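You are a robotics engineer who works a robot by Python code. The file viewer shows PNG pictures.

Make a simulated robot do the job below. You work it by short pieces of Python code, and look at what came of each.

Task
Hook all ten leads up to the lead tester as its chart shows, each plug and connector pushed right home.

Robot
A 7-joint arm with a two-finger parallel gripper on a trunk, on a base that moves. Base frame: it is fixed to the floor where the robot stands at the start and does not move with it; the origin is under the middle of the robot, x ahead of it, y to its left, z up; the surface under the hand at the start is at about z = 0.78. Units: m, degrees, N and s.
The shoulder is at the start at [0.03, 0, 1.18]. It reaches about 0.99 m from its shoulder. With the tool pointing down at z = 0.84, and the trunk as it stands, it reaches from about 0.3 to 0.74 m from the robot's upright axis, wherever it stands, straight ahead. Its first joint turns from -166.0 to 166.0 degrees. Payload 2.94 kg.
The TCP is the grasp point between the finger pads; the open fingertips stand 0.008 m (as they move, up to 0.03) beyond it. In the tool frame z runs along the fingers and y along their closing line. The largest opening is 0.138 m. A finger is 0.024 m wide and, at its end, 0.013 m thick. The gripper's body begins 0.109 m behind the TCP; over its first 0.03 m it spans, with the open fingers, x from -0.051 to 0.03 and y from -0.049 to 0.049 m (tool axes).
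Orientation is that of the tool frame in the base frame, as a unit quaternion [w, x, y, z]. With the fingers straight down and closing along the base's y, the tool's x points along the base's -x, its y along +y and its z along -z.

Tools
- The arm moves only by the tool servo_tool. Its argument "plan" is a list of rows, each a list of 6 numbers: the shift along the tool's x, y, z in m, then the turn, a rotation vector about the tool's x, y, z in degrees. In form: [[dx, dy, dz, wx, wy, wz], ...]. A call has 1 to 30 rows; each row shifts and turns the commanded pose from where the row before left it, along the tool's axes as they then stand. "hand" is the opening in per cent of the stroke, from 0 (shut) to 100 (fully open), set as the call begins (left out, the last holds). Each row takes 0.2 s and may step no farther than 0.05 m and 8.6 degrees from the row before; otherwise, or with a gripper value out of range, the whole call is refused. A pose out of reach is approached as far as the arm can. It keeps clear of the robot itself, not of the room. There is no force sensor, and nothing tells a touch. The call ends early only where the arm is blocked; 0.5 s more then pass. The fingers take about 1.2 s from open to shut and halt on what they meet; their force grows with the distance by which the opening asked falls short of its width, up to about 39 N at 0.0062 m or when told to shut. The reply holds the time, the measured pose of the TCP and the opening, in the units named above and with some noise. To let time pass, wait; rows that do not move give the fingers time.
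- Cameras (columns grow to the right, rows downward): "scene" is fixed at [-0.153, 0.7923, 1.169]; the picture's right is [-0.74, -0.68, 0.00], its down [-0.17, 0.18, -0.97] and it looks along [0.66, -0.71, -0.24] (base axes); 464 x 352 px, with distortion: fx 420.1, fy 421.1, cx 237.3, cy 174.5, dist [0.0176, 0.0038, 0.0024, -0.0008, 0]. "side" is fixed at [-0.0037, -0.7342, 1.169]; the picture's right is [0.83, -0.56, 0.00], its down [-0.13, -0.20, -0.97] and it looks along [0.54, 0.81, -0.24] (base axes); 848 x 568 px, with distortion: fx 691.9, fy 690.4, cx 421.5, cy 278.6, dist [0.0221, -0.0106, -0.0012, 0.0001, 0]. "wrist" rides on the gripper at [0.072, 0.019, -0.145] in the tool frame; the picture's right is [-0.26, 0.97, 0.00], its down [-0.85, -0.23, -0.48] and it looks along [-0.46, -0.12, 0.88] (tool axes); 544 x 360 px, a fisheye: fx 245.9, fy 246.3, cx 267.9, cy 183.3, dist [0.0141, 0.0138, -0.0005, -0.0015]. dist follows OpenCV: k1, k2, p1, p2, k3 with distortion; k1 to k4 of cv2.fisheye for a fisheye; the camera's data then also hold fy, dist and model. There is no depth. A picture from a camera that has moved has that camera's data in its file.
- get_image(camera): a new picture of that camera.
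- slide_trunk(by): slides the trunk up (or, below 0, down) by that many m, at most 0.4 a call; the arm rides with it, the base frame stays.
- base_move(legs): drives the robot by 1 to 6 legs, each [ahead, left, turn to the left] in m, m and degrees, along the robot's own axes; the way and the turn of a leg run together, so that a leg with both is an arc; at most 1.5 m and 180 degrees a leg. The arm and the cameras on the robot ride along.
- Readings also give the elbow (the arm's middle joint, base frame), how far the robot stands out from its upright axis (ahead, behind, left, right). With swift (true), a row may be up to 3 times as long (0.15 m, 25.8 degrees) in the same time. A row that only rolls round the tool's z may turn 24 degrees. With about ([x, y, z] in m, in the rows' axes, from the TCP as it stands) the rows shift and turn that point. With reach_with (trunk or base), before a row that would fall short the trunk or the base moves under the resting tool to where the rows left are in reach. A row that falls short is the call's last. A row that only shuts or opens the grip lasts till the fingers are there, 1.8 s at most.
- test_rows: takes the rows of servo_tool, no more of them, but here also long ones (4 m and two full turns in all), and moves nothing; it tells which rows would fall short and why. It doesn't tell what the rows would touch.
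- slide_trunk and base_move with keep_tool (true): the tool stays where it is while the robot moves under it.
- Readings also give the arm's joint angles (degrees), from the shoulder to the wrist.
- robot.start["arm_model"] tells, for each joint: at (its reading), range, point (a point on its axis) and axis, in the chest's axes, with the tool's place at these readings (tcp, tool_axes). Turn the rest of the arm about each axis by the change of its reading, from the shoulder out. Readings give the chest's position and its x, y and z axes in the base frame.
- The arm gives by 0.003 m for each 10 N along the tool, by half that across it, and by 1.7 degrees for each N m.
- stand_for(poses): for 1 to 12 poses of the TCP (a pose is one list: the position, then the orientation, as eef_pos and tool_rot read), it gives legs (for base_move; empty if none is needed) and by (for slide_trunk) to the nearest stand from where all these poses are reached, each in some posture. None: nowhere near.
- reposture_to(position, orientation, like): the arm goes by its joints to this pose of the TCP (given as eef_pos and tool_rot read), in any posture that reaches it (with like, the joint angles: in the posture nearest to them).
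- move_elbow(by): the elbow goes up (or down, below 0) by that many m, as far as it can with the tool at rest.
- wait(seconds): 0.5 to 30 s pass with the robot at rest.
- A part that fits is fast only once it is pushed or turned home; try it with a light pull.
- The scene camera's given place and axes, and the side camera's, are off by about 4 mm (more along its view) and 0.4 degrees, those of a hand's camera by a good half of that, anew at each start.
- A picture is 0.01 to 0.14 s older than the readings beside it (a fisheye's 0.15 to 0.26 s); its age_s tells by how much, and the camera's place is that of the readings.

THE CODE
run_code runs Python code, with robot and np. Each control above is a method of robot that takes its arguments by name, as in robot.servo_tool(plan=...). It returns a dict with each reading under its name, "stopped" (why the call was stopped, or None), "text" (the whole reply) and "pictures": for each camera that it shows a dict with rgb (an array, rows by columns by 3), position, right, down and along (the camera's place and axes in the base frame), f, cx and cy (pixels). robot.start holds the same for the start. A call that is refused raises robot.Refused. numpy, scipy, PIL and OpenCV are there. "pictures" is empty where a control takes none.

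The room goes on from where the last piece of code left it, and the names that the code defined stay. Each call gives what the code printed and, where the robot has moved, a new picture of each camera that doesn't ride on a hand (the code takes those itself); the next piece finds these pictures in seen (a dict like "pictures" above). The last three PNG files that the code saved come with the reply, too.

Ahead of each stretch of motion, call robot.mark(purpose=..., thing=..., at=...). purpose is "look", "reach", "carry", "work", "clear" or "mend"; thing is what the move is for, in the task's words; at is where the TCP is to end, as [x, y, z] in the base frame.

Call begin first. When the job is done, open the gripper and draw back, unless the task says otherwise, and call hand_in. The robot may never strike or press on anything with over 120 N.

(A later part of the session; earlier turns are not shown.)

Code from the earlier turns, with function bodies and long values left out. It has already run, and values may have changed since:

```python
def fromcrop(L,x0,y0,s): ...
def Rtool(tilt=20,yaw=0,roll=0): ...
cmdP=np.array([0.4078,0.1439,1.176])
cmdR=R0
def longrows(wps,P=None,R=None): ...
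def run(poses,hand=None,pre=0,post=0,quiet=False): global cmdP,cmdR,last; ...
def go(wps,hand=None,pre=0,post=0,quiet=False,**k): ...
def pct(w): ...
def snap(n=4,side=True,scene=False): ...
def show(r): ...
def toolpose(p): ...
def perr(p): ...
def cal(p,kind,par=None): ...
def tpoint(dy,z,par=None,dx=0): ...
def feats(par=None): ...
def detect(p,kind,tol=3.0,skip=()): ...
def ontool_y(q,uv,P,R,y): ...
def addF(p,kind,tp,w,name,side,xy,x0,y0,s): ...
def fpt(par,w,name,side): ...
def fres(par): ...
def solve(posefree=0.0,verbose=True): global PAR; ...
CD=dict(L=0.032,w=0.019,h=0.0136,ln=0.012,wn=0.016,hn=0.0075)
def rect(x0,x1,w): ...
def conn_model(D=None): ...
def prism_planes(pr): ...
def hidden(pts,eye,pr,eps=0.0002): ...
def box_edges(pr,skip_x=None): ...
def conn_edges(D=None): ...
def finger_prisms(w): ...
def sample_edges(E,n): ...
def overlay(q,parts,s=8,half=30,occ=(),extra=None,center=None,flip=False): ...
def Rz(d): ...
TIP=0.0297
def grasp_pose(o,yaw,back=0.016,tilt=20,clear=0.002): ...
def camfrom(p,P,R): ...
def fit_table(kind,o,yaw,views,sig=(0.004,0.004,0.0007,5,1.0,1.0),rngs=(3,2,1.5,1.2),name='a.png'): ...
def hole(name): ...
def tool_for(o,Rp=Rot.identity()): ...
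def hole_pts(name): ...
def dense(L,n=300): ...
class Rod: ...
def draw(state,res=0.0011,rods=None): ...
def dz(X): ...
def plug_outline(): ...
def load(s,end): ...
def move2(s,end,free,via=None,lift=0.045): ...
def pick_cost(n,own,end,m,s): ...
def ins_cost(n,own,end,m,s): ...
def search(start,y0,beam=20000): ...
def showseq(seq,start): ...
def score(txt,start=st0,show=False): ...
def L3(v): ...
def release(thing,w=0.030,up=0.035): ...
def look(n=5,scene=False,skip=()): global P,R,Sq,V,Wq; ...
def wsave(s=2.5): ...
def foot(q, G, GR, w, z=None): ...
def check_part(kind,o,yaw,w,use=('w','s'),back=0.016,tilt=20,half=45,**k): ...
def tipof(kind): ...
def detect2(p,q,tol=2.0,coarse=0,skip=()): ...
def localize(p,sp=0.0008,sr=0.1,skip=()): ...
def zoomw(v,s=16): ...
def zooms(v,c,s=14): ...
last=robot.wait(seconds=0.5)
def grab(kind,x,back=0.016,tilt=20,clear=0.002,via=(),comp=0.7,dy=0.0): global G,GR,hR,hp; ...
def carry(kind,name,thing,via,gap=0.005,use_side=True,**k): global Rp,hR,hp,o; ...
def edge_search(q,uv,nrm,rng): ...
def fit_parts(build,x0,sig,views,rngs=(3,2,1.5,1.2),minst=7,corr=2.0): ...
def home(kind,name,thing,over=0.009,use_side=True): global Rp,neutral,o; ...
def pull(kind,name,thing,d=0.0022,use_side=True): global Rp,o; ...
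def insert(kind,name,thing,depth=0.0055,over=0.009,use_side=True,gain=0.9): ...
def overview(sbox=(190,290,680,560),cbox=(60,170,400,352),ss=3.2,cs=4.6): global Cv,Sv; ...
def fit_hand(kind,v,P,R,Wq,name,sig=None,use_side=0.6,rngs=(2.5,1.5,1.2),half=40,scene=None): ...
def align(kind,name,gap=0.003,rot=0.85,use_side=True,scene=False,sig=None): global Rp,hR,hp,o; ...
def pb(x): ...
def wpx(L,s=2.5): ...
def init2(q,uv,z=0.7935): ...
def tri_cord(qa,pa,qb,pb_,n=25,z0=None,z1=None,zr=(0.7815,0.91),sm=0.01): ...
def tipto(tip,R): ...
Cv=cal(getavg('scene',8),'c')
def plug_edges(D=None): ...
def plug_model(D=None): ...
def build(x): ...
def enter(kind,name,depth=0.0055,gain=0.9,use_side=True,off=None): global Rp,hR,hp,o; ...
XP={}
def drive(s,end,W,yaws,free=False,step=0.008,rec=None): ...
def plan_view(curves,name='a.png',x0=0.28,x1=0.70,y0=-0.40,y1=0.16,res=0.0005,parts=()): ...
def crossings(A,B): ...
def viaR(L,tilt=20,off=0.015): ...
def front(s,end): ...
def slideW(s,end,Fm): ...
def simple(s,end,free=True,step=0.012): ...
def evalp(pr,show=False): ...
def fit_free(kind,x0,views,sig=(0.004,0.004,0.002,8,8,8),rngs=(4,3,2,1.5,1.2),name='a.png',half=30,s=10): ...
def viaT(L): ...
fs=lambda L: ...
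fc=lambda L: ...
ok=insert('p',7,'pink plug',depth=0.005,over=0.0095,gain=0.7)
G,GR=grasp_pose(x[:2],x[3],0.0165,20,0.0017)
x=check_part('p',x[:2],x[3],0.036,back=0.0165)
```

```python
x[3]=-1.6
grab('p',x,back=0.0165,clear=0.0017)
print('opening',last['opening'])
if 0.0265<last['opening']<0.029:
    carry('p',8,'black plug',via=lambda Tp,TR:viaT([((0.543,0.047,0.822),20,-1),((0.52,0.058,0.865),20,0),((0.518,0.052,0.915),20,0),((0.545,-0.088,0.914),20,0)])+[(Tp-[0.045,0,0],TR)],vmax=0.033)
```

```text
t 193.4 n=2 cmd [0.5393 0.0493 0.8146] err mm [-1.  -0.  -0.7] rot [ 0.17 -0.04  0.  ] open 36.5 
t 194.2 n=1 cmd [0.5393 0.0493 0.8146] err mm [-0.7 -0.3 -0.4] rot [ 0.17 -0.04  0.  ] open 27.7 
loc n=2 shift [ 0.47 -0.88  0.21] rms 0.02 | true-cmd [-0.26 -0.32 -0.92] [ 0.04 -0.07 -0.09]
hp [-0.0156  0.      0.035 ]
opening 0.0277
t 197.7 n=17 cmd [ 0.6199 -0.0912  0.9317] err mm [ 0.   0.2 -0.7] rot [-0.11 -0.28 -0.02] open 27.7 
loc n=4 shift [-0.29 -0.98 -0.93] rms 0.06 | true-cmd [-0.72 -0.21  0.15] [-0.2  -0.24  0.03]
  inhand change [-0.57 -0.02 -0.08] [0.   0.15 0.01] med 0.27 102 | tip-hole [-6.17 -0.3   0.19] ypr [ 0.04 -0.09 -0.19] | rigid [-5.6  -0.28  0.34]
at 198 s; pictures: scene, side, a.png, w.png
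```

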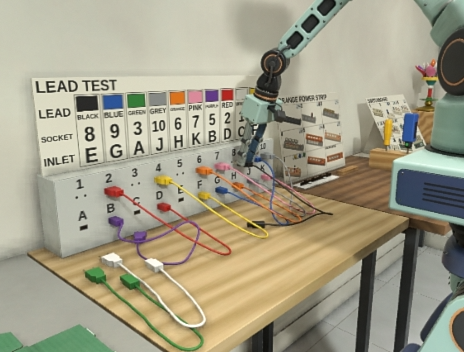

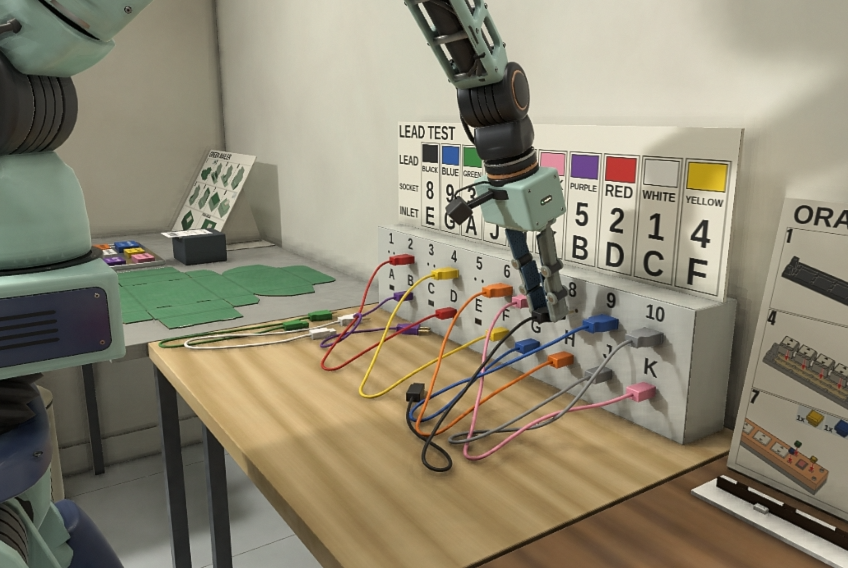

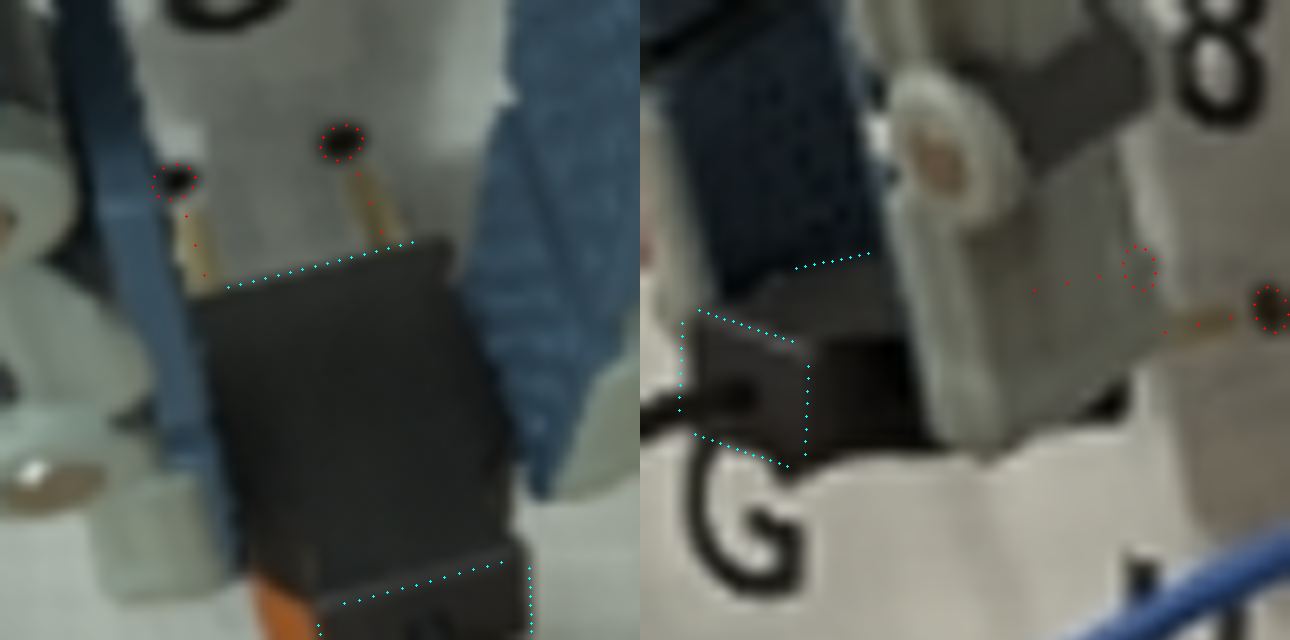

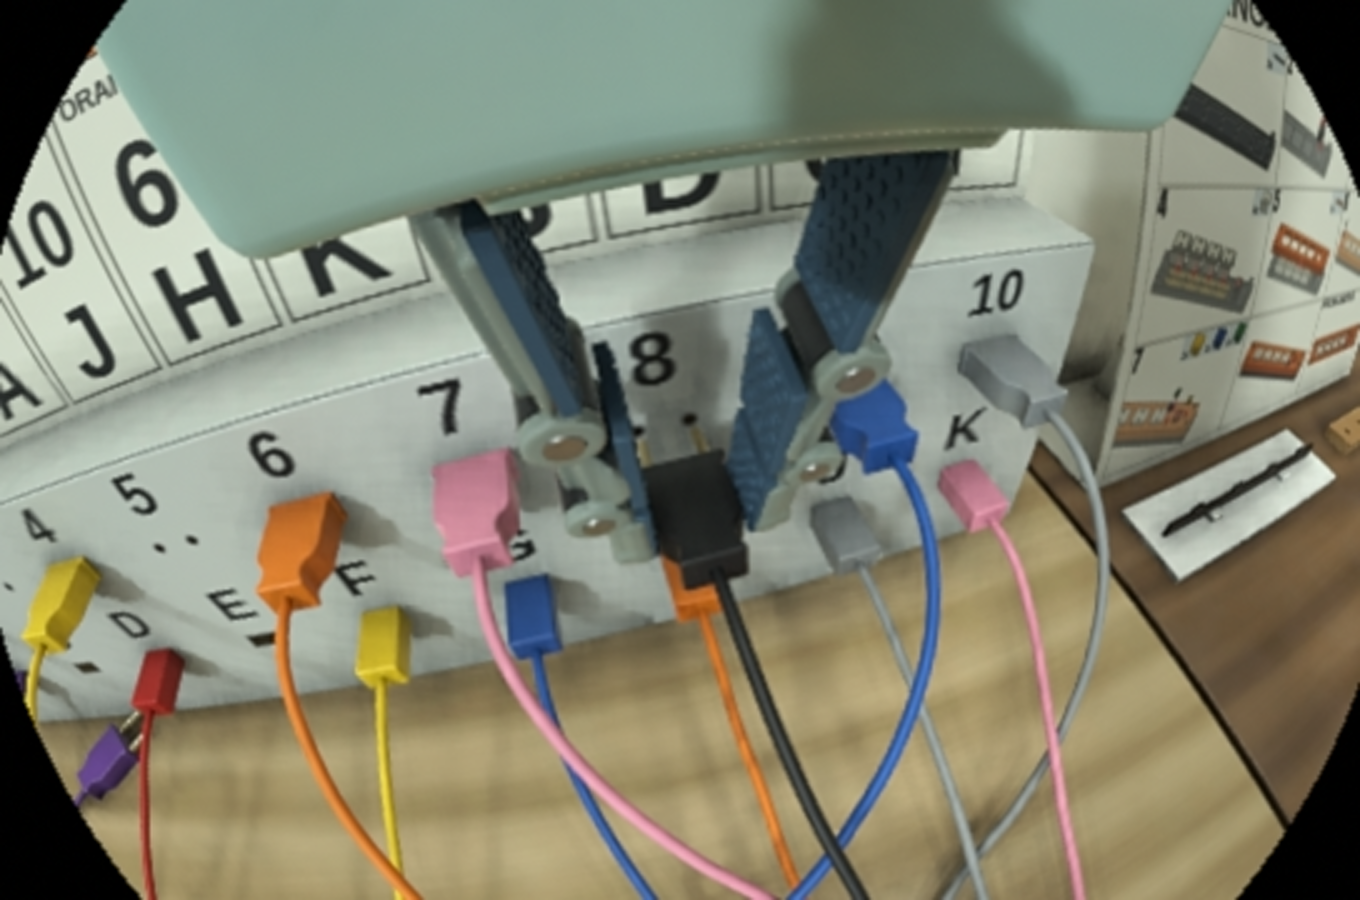

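```python
ok=insert('p',8,'black plug',depth=0.005,over=0.0095,gain=0.9); print(ok)
```

```text
t 199.4 n=8 cmd [ 0.631  -0.0908  0.9315] err mm [-0.1 -1.6  0.4] rot [-0.11 -0.39 -0.02] open 27.7 
loc n=4 shift [-0.66 -0.77  0.84] rms 0.04 | true-cmd [-2.42 -1.37  0.61] [-0.14 -0.47  0.06]
  inhand change [ 0.05 -0.01 -0.02] [-0.01  0.11  0.  ] med 0.22 103 | tip-hole [ 3.46 -1.05  0.59] ypr [ 0.05 -0.21 -0.12] | rigid [ 3.41 -1.04  0.67]
t 201.3 n=9 cmd [ 0.6539 -0.0908  0.9315] err mm [-8.4 -0.3  1.7] rot [-0.11  0.55 -0.02] open 27.7 
loc n=3 shift [ 0.25 -0.08  0.09] rms 0.02 | true-cmd [-9.61 -0.42  0.6 ] [-0.14  0.51 -0.01]
  inhand change [ 0.5  -0.02  0.05] [ 0.03  0.32 -0.  ] med 0.28 85 | tip-hole [19.14 -0.16 -0.21] ypr [ 0.02  0.97 -0.13] | rigid [18.64 -0.15 -0.11]
pressed: gap -0.14
t 202.6 n=6 cmd [ 0.6421 -0.0908  0.9315] err mm [ 2.  -0.4 -1. ] rot [ 0.   -0.62  0.  ] open 27.7 
loc n=3 shift [ 0.19 -0.21 -0.03] rms 0.02 | true-cmd [ 1.99 -0.03 -0.56] [-0.08 -0.65 -0.02]
  inhand change [ 0.51 -0.03  0.07] [ 0.06  0.44 -0.  ] med 0.22 85 | tip-hole [19.5   0.25 -0.51] ypr [ 0.04 -0.06 -0.07] | rigid [18.99  0.26 -0.37]
pulled: gap -0.50 moved back 0.21
True
at 203 s; pictures: scene, side, a.png, w.png
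```

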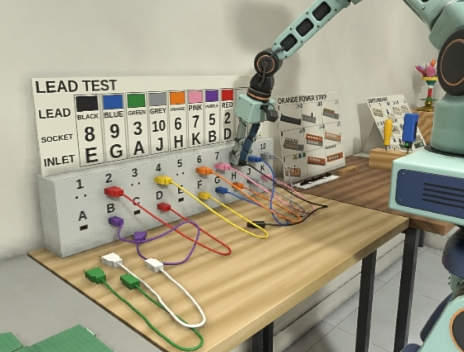

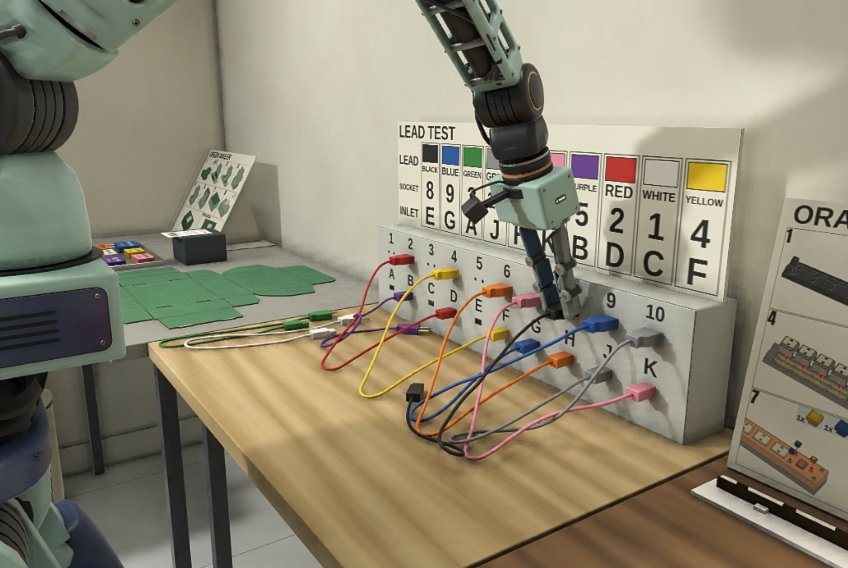

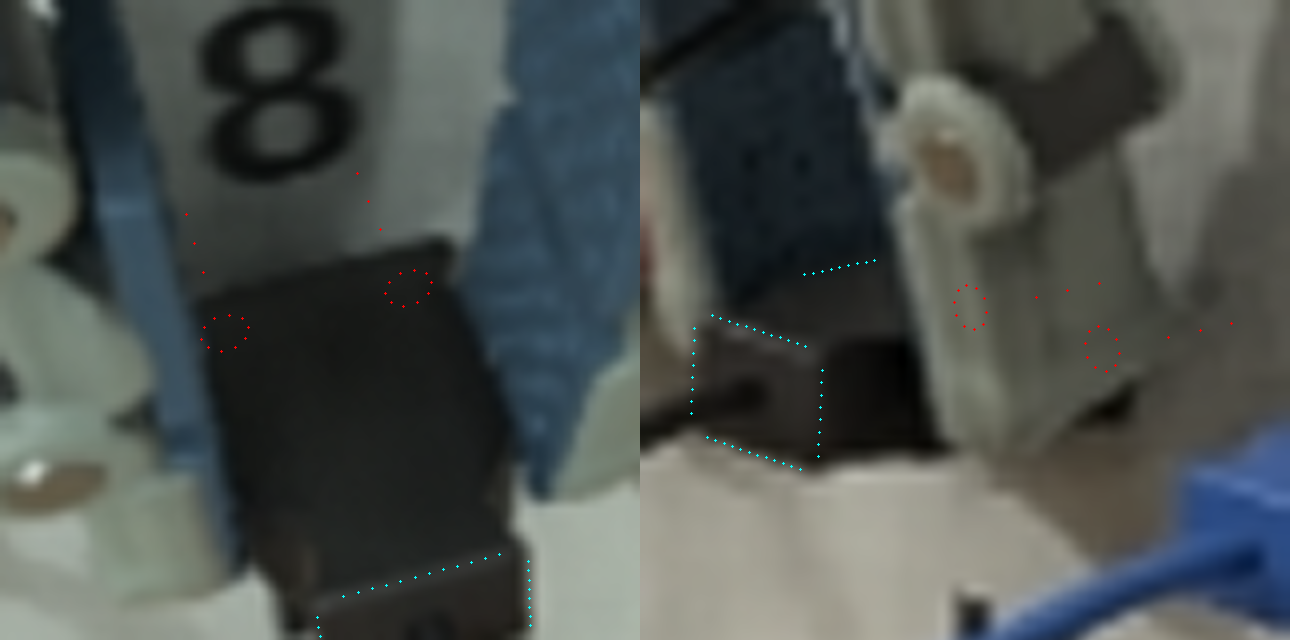

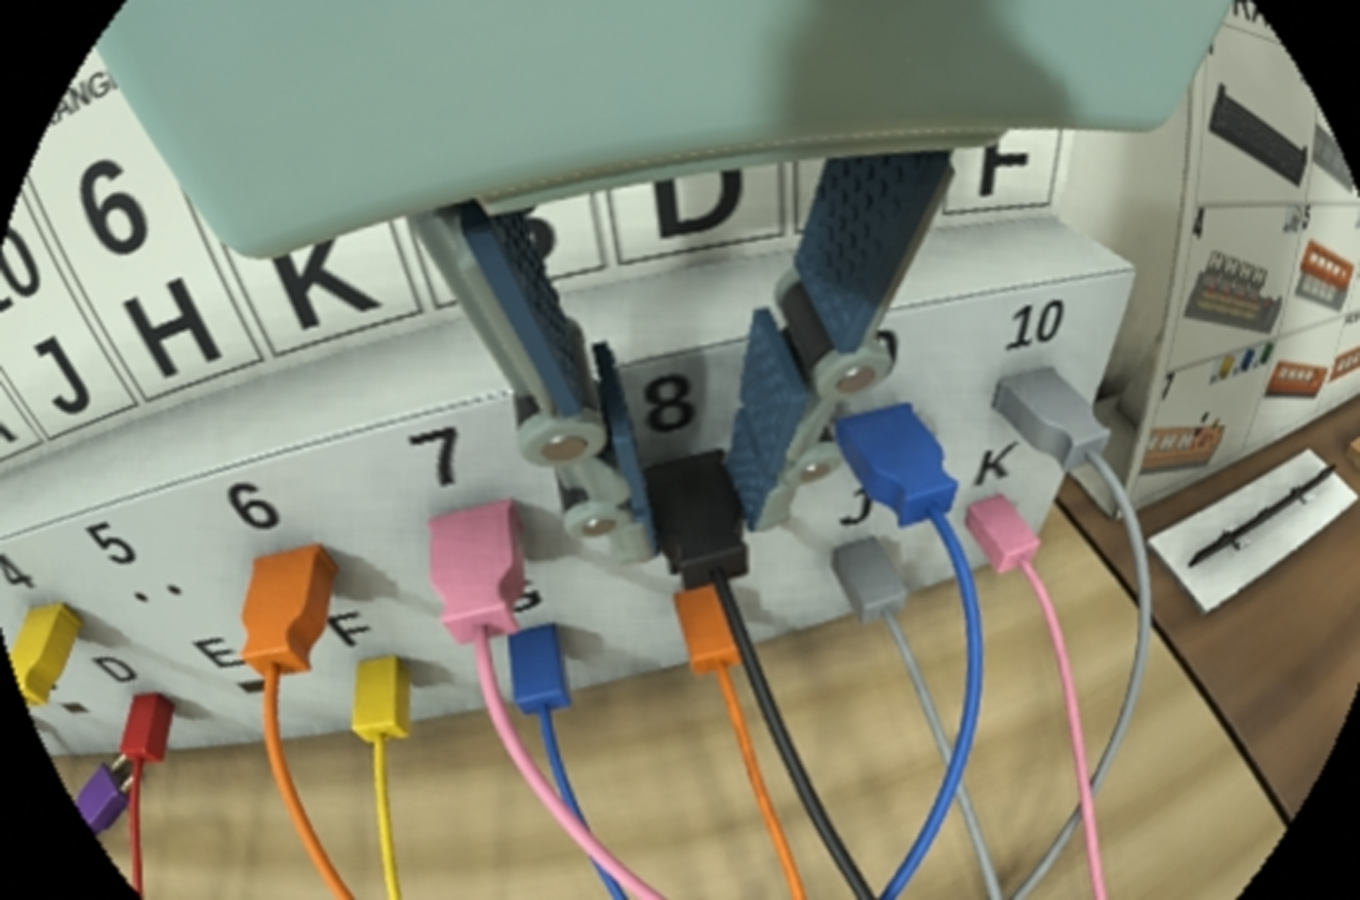

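```python
look(scene=True)
overview(sbox=(320,300,560,480),cbox=(190,160,340,260),ss=6,cs=10)
print(last['joint angles'],last['elbow'],last['chest position'],last['trunk travel left (down, up)'])
```

```text
loc n=3 shift [ 0.18 -0.2  -0.04] rms 0.01 | true-cmd [ 1.99 -0.03 -0.57] [-0.08 -0.65 -0.02]
[37.2, 48.9, 38.5, 96.1, 128.8, -29.9, -152.0] [0.2739, -0.1575, 1.3979] [0.0008, -0.0002, 1.1795] [-0.4, 0.054]
at 203 s; pictures: b.png, c.png
```

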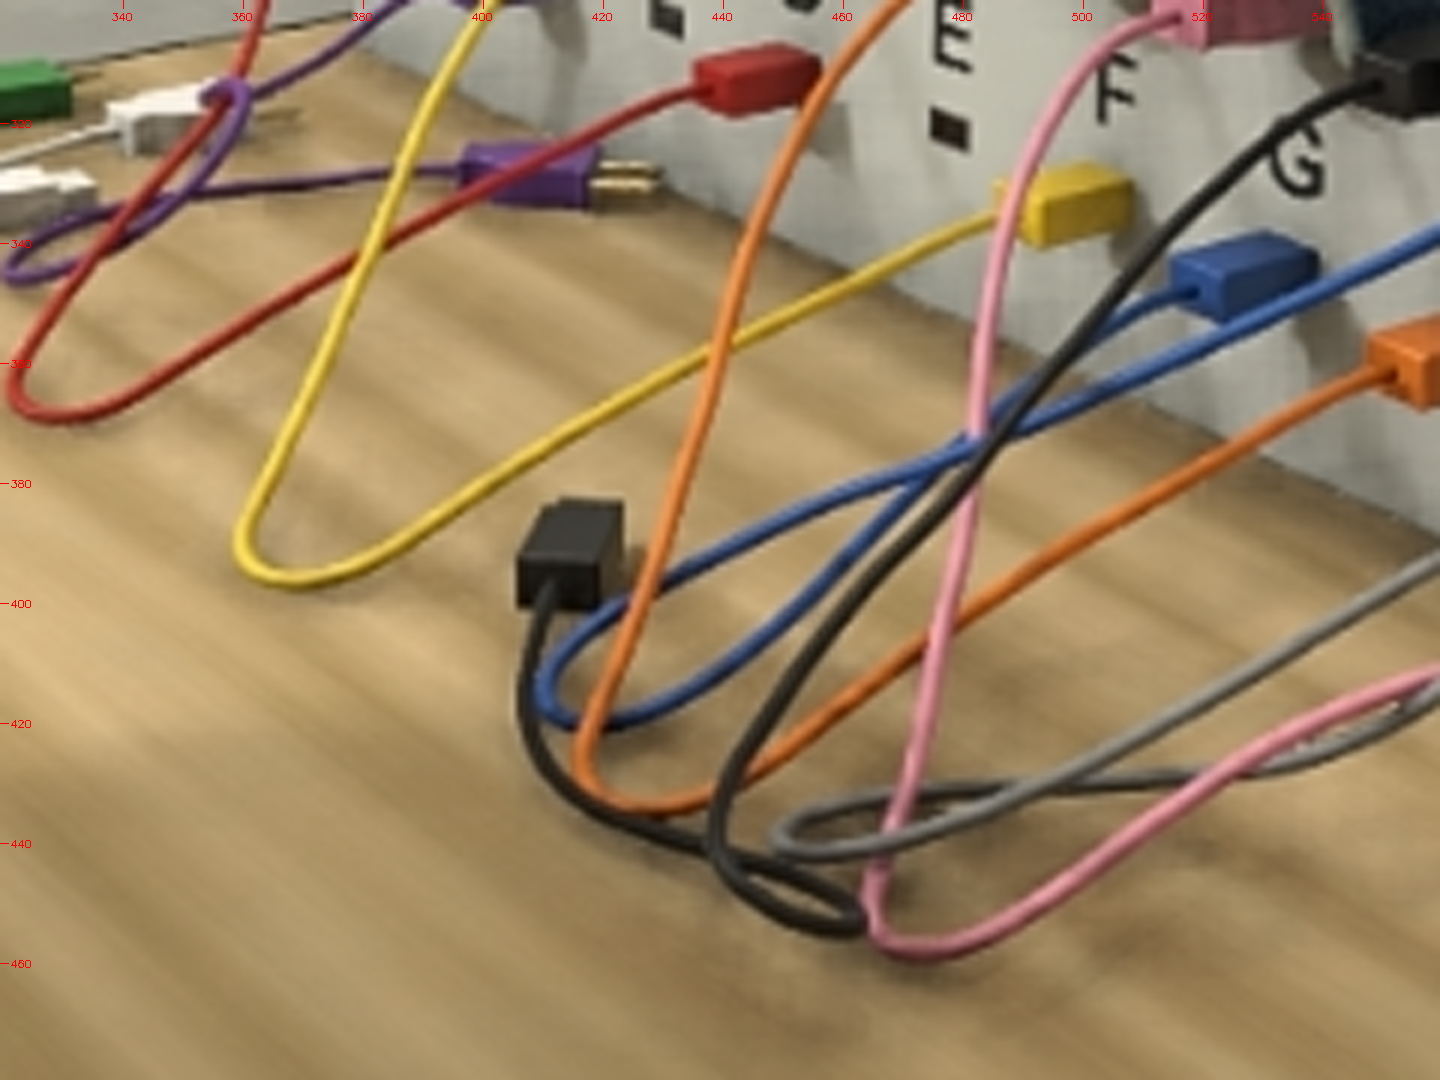

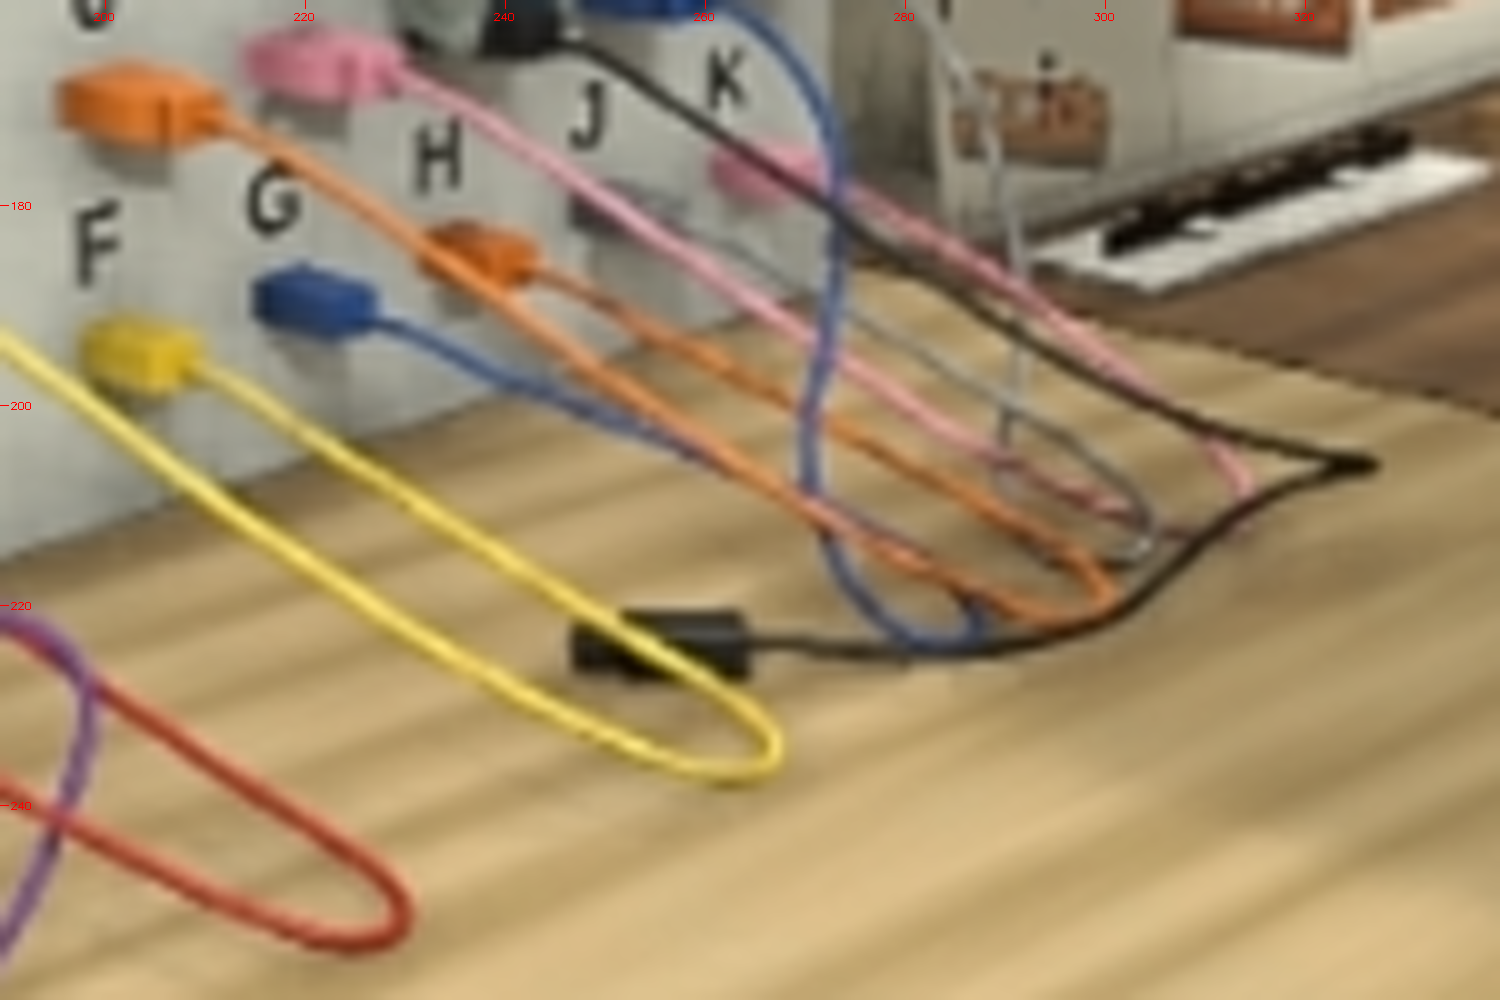

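```python
fs=lambda L:fromcrop(L,320,300,6); fc=lambda L:fromcrop(L,190,160,10)
o_,yw=init2(Sv,fs([(585,505),(558,562)]),z=0.7925); print(o_,yw)
x=fit_free('c',[o_[0],o_[1],0.786,yw,0,0],[(Sv,[],1),(Cv,[],0.8)],sig=(0.004,0.004,0.0007,6,2,2),half=24,s=14)
cOu=tri_cord(Sv,fs([(900,3),(850,55),(800,130),(760,215),(725,330),(690,450),(655,570),(615,665),(588,730),(585,775),(610,802),(660,806),(720,793),(800,742),(900,672),(1000,600)]),
  Cv,fc([(220,120),(280,157),(360,210),(450,275),(550,345),(650,415),(760,485),(870,545),(970,595),(1050,620),(1100,610),(1100,575),(1040,532),(950,485),(850,432),(750,382),(650,327)]),n=24)
cBl=tri_cord(Sv,fs([(960,452),(860,492),(760,540),(660,590),(590,630),(550,675),(545,705),(580,722),(640,712),(720,670),(800,608),(870,535),(920,485)]),
  Cv,fc([(838,230),(828,340),(808,430),(815,510),(845,580),(890,625),(935,642),(975,630),(965,595),(910,555),(820,505),(720,462),(620,425)]),n=24)
cY=tri_cord(Sv,fs([(1000,215),(920,252),(820,303),(720,355),(620,407),(520,465),(430,528),(360,568),(300,580),(255,568),(243,535),(275,460),(325,340),(375,230),(425,100),(480,10)]),
  Cv,fc([(200,365),(280,418),(380,485),(480,548),(580,608),(680,665),(750,708),(778,742),(762,770),(720,773),(640,748),(540,702),(420,635),(300,555),(180,465),(70,385),(0,335)]),n=24,z0=0.8335)
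print(np.round(np.hstack([cOu,cBl,cY]),3))
G,GR=grasp_pose(x[:2],x[3]); print(G)
F_=np.array([G+GR.apply([a,s*b,TIP]) for s in (1,-1) for a,b in [(-.012,.014),(.012,.014),(.012,.027),(-.012,.027),(-.012,.014)]])
plan_view([(cOu,(240,130,40)),(cBl,(30,60,200)),(cY,(220,200,0)),(F_[:5],(255,0,0)),(F_[5:],(255,0,0))],name='b.png',parts=[(x,x[3],'c',(0,0,0))],y0=-0.2,y1=0.22);
```

```text
[0.497  0.0294] 46.449973735332264
part [0.4956 0.0283 0.7858] ypr [46.2 -0.1  0.4] sd [0.32 0.41 0.25] [0.6 0.5 1.3] med 0.16 298
[[ 0.599  0.042  0.897  0.554 -0.04   0.816  0.635  0.046  0.834]
 [ 0.584  0.04   0.889  0.543 -0.04   0.815  0.615  0.045  0.831]
 [ 0.569  0.034  0.881  0.532 -0.04   0.813  0.598  0.046  0.827]
 [ 0.557  0.029  0.872  0.52  -0.041  0.812  0.58   0.046  0.823]
 [ 0.544  0.022  0.863  0.509 -0.042  0.811  0.564  0.046  0.818]
 [ 0.533  0.013  0.854  0.498 -0.043  0.809  0.547  0.047  0.814]
 [ 0.523  0.006  0.845  0.489 -0.041  0.806  0.531  0.047  0.81 ]
 [ 0.512 -0.003  0.836  0.482 -0.036  0.802  0.514  0.047  0.806]
 [ 0.502 -0.011  0.827  0.475 -0.033  0.798  0.498  0.045  0.802]
 [ 0.491 -0.02   0.819  0.467 -0.029  0.794  0.482  0.044  0.797]
 [ 0.481 -0.029  0.811  0.459 -0.028  0.79   0.466  0.042  0.792]
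 [ 0.471 -0.037  0.803  0.45  -0.03   0.785  0.451  0.04   0.788]
 [ 0.459 -0.045  0.796  0.439 -0.044  0.784  0.437  0.042  0.784]
 [ 0.448 -0.054  0.79   0.444 -0.052  0.782  0.426  0.054  0.782]
 [ 0.436 -0.063  0.784  0.45  -0.059  0.785  0.422  0.06   0.794]
 [ 0.427 -0.083  0.783  0.457 -0.062  0.788  0.433  0.067  0.803]
 [ 0.433 -0.095  0.783  0.467 -0.063  0.79   0.446  0.076  0.812]
 [ 0.442 -0.102  0.786  0.476 -0.062  0.793  0.459  0.087  0.821]
 [ 0.453 -0.104  0.79   0.486 -0.061  0.796  0.471  0.096  0.83 ]
 [ 0.467 -0.102  0.793  0.496 -0.059  0.799  0.485  0.106  0.84 ]
 [ 0.48  -0.1    0.797  0.506 -0.056  0.803  0.497  0.115  0.85 ]
 [ 0.493 -0.099  0.8    0.516 -0.053  0.806  0.51   0.126  0.861]
 [ 0.506 -0.099  0.804  0.528 -0.048  0.809  0.536  0.156  0.864]
 [ 0.521 -0.096  0.808  0.54  -0.044  0.812  0.552  0.164  0.874]]
[0.4775 0.0094 0.814 ]
at 203 s; pictures: a.png, b.png
```

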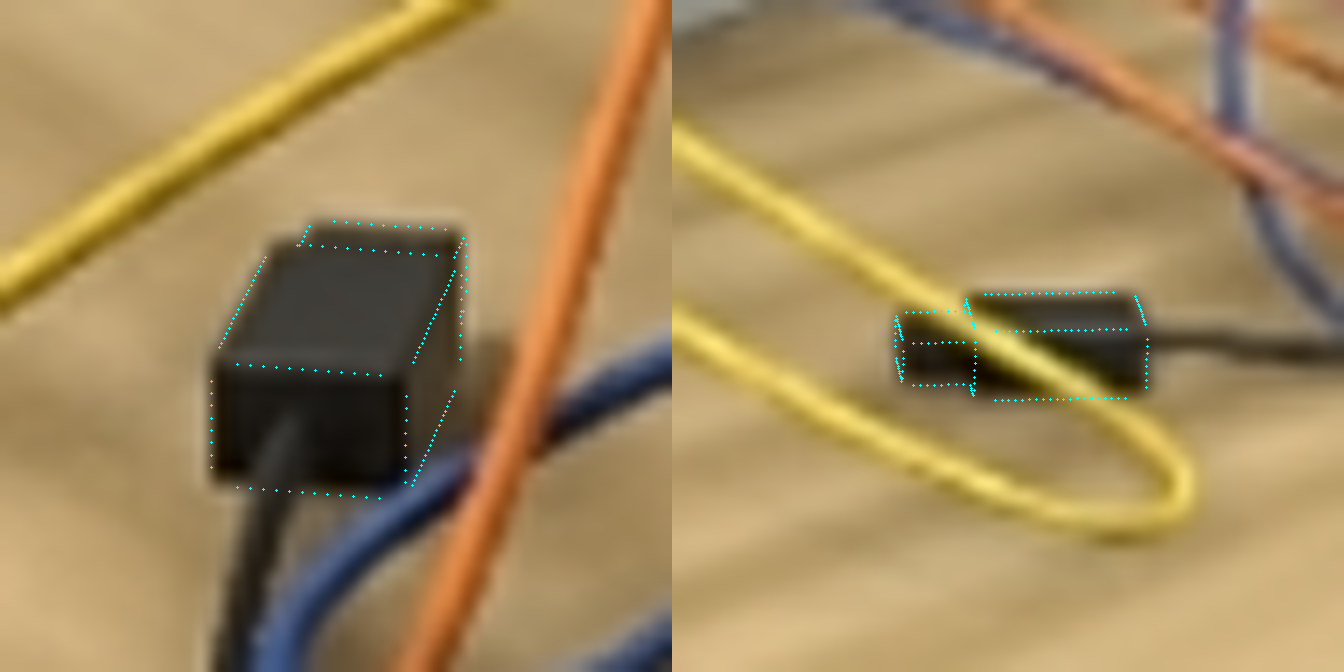

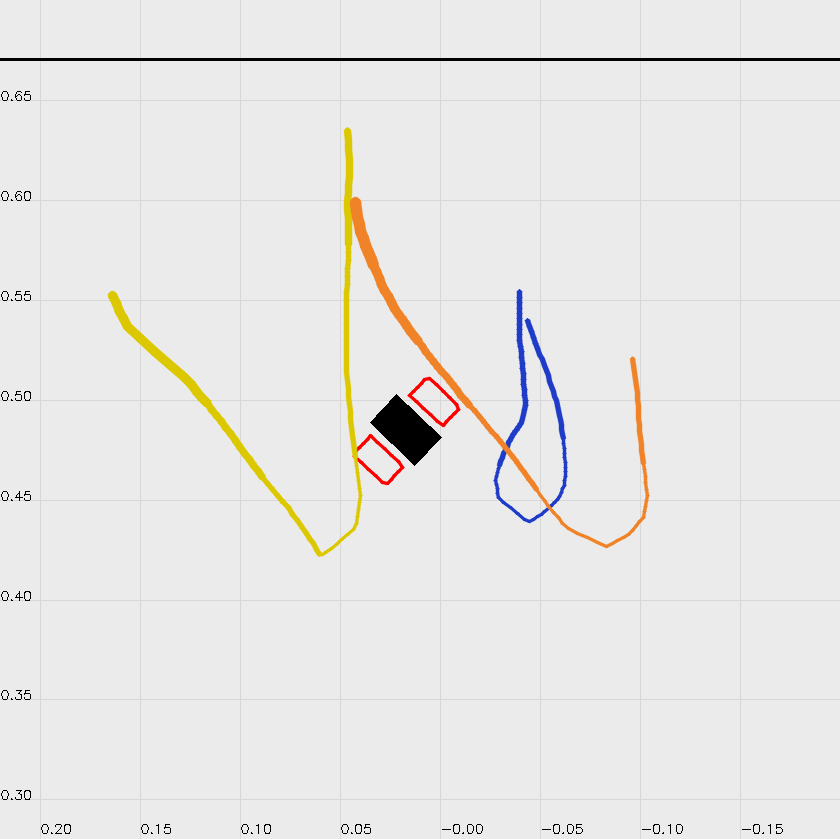

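```python
ax=Rz(x[3]).apply([1,0,0]); lf=Rz(x[3]).apply([0,1,0])
hov=G+GR.apply([0,0,-0.026])+0.003*lf
wps=[(np.array([0.545,-0.035,0.962]),Rtool(20,22)),(hov+[0,0,0.055]+0.008*lf,GR),(hov,GR)]
t=robot.test_rows(plan=longrows([(cmdP+cmdR.apply([0,0,-0.035]),cmdR)]+wps+[(G,GR)])); print(t['text'][:400]); print(last["joints allow a turn about the tool's z of"]); print([j['range'] for j in robot.start['arm_model']['joints']] if 'joints' in robot.start['arm_model'] else robot.start['arm_model'])
```

```text
every row is in reach
[350.0, -30.0]
{'at': [-33.78, 4.82, -13.75, 105.21, 1.23, 70.11, 19.66], 'range': [[-164.0, 164.0], [-84.0, 118.0], [-147.0, 147.0], [2.0, 147.0], [-164.0, 164.0], [-115.0, 115.0], [-172.0, 172.0]], 'point': [[0.03, 0.0, -0.14], [0.03, 0.0, 0.0], [0.0376, 0.0051, 0.1076], [0.0872, 0.0285, 0.3559], [0.1971, 0.0685, 0.35], [0.4078, 0.1438, 0.269], [0.4078, 0.1438, 0.199]], 'axis': [[0.0, 0.0, -1.0], [-0.5561, 0.8311, 0.0], [0.0699, 0.0467, 0.9965], [-0.3432, 0.939, -0.02], [0.8855, 0.3164, -0.3402], [-0.3364, 0.9417, 0.0001], [0.0, 0.0001, -1.0]], 'slides': [False, False, False, False, False, False, False], 'tcp': [0.4078, 0.1439, -0.003], 'tool_axes': [[-1.0, 0.0001, 0.0], [0.0001, 1.0, 0.0001], [0.0, 0.0001, -1.0]]}
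at 203 s; pictures: scene, side
```

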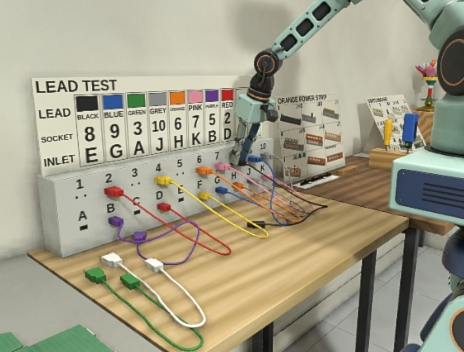

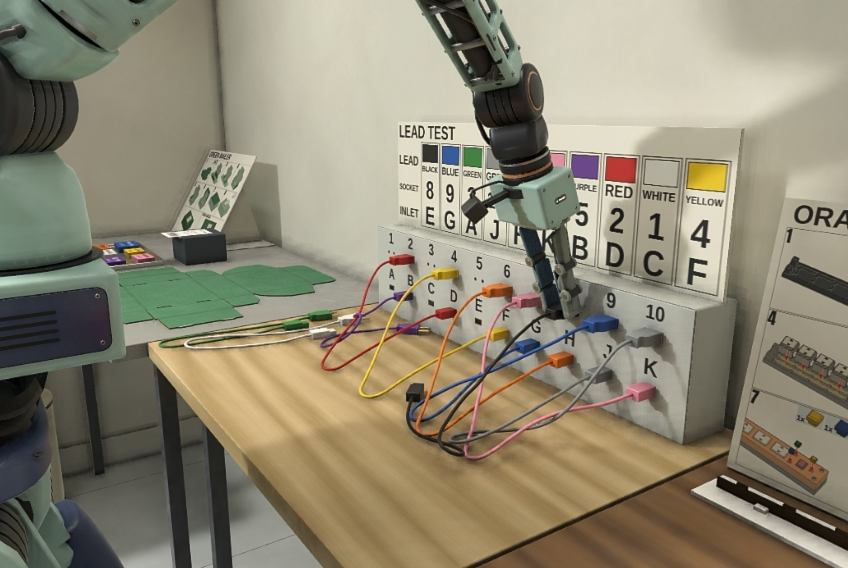

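```python
release('black plug',w=0.036)
robot.mark(purpose='reach',thing='black connector',at=L3(G))
go(wps,hand=pct(0.0275),post=3)
look(); x=check_part('c',x[:2],x[3],0.027); wsave(); print(last['joint angles'])
```

```text
t 204.1 n=4 cmd [ 0.6302 -0.0908  0.9644] err mm [-0.9  0.2 -0.2] rot [-0.11 -0.04 -0.02] open 36.5 
t 206.9 n=14 cmd [0.4691 0.0051 0.8384] err mm [ 0.2 -2.1 -1.7] rot [ 0.04 -0.16  0.1 ] open 27.5 
loc n=0 shift [0. 0. 0.] rms -1.00 | true-cmd [ 0.57  0.06 -0.7 ] [ 0.02 -0.11  0.09]
part [0.4976 0.0296 0.7856] yaw,pitch,roll [45.  -0.4 -1. ] med 0.31 261
[52.3, 57.4, 49.0, 124.8, 92.9, -20.7, -164.2]
at 207 s; pictures: scene, side, a.png, w.png
```

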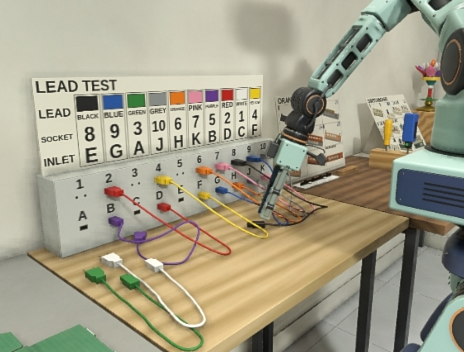

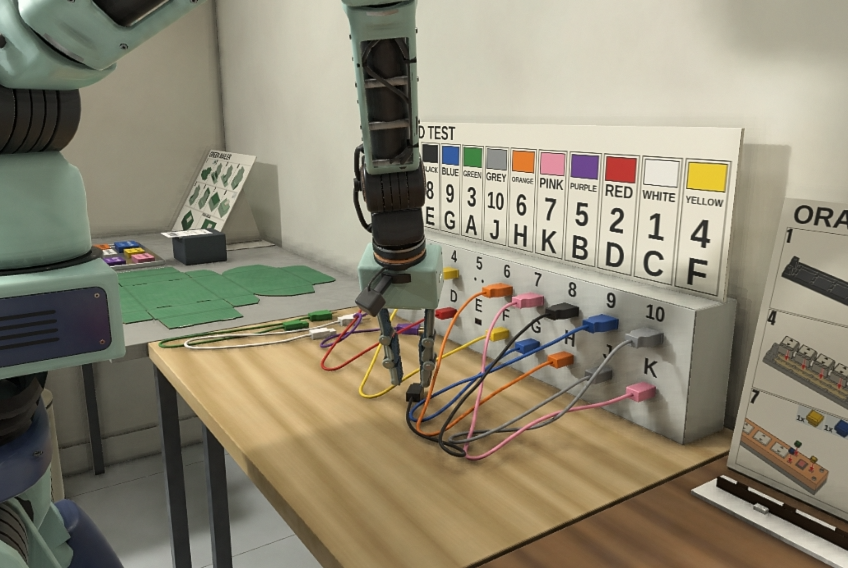

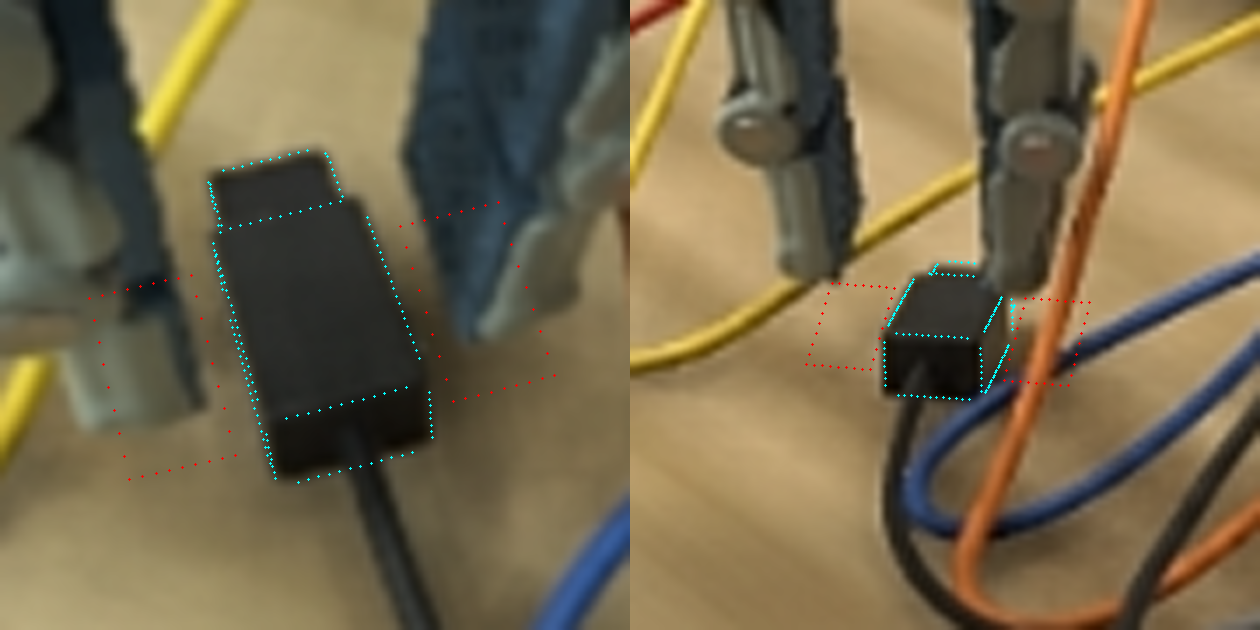

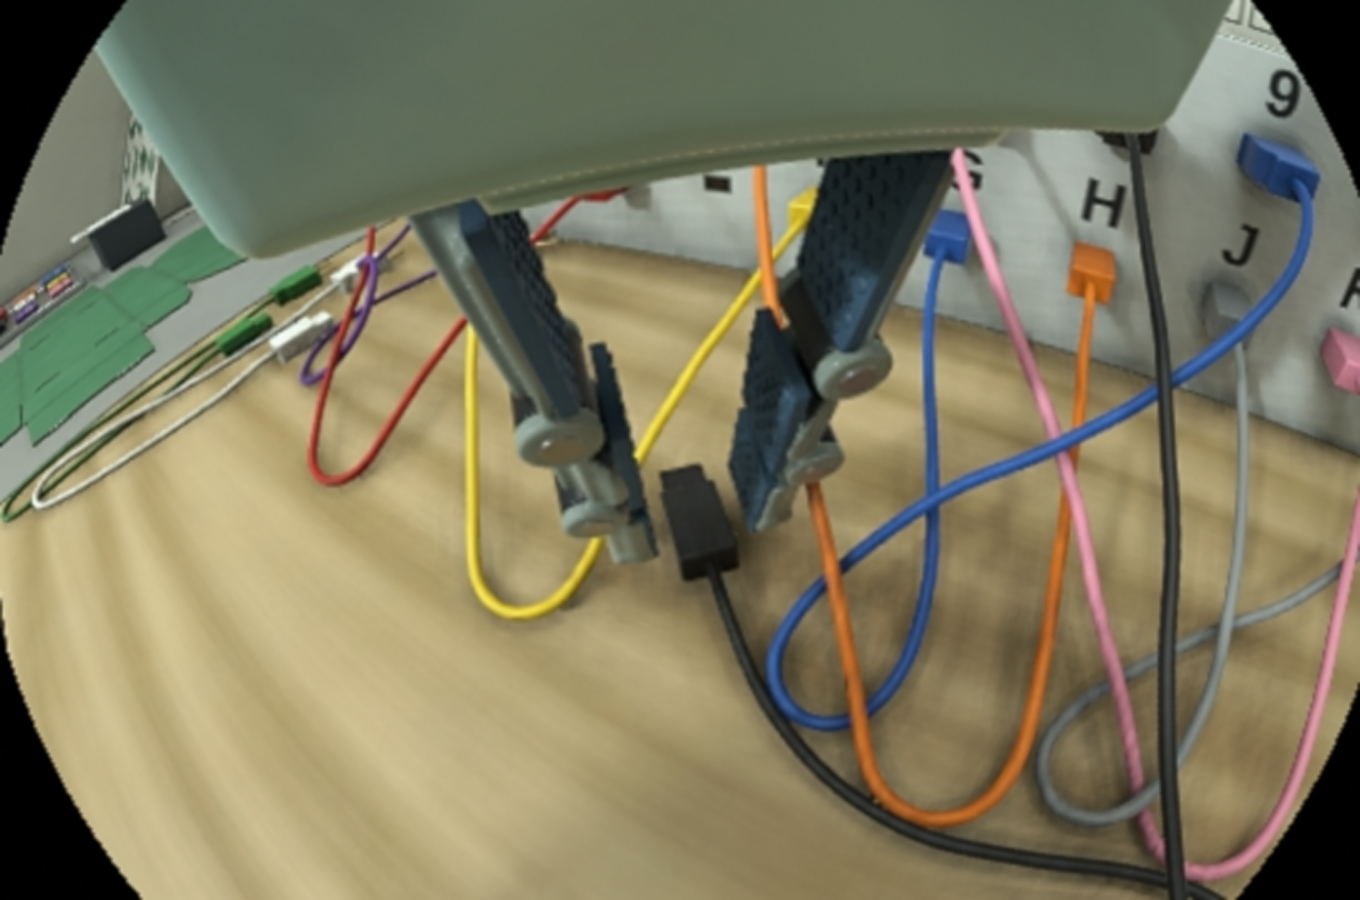

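```python
x[:2]=[0.497,0.0293]; x[3]=45.5
G,GR=grasp_pose(x[:2],x[3]); ax=Rz(x[3]).apply([1,0,0])
grab('c',x,via=[(G-0.011*ax+[0,0,0.005],GR)])
print('opening',last['opening'])
if 0.0185<last['opening']<0.0215:
    Tp,TR=tool_for(hole('E')-[CD['ln']+0.005,0,0])
    vv=viaT([((0.478,0.010,0.803),20,45),((0.478,0.022,0.862),20,34),((0.545,0.102,0.855),20,10)])+[(Tp-[0.04,0,0],TR)]
    t=robot.test_rows(plan=longrows(vv+[(Tp+[0.03,0,0],TR)])); print(t['text'][:300])
    if 'every row' in t['text']: carry('c','E','black connector',via=lambda Tp,TR:vv,vmax=0.033); print(last['joint angles'])
```

```text
t 208.0 n=4 cmd [0.4783 0.0106 0.8145] err mm [-0.5 -0.  -0.2] rot [0.08 0.05 0.04] open 27.5 
t 209.0 n=1 cmd [0.4783 0.0106 0.8145] err mm [ 0.2 -1.6 -1.4] rot [-0.13 -0.04  0.01] open 20.5 
loc n=0 shift [0. 0. 0.] rms -1.00 | true-cmd [-0.06  0.66 -1.54] [-0.1  -0.09 -0.07]
hp [-0.0151  0.      0.0346]
opening 0.0205
every row is in reach
t 212.1 n=15 cmd [0.6265 0.1128 0.8616] err mm [-0.5 -0.9 -1.6] rot [0.23 0.08 0.04] open 19.9 
loc n=6 shift [-1.5  -0.61 -1.26] rms 0.06 | true-cmd [-0.1  -0.53 -1.53] [ 0.14 -0.1   0.22]
  inhand change [0.47 0.01 0.01] [-0.01 -0.06 -0.01] med 0.41 44 | tip-hole [-4.58 -0.3  -1.43] ypr [ 0.21 -0.17  0.13] | rigid [-5.05 -0.32 -1.46]
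[22.6, 63.3, 50.2, 97.4, 94.0, -42.0, -108.2]
at 212 s; pictures: scene, side, a.png, w.png
```

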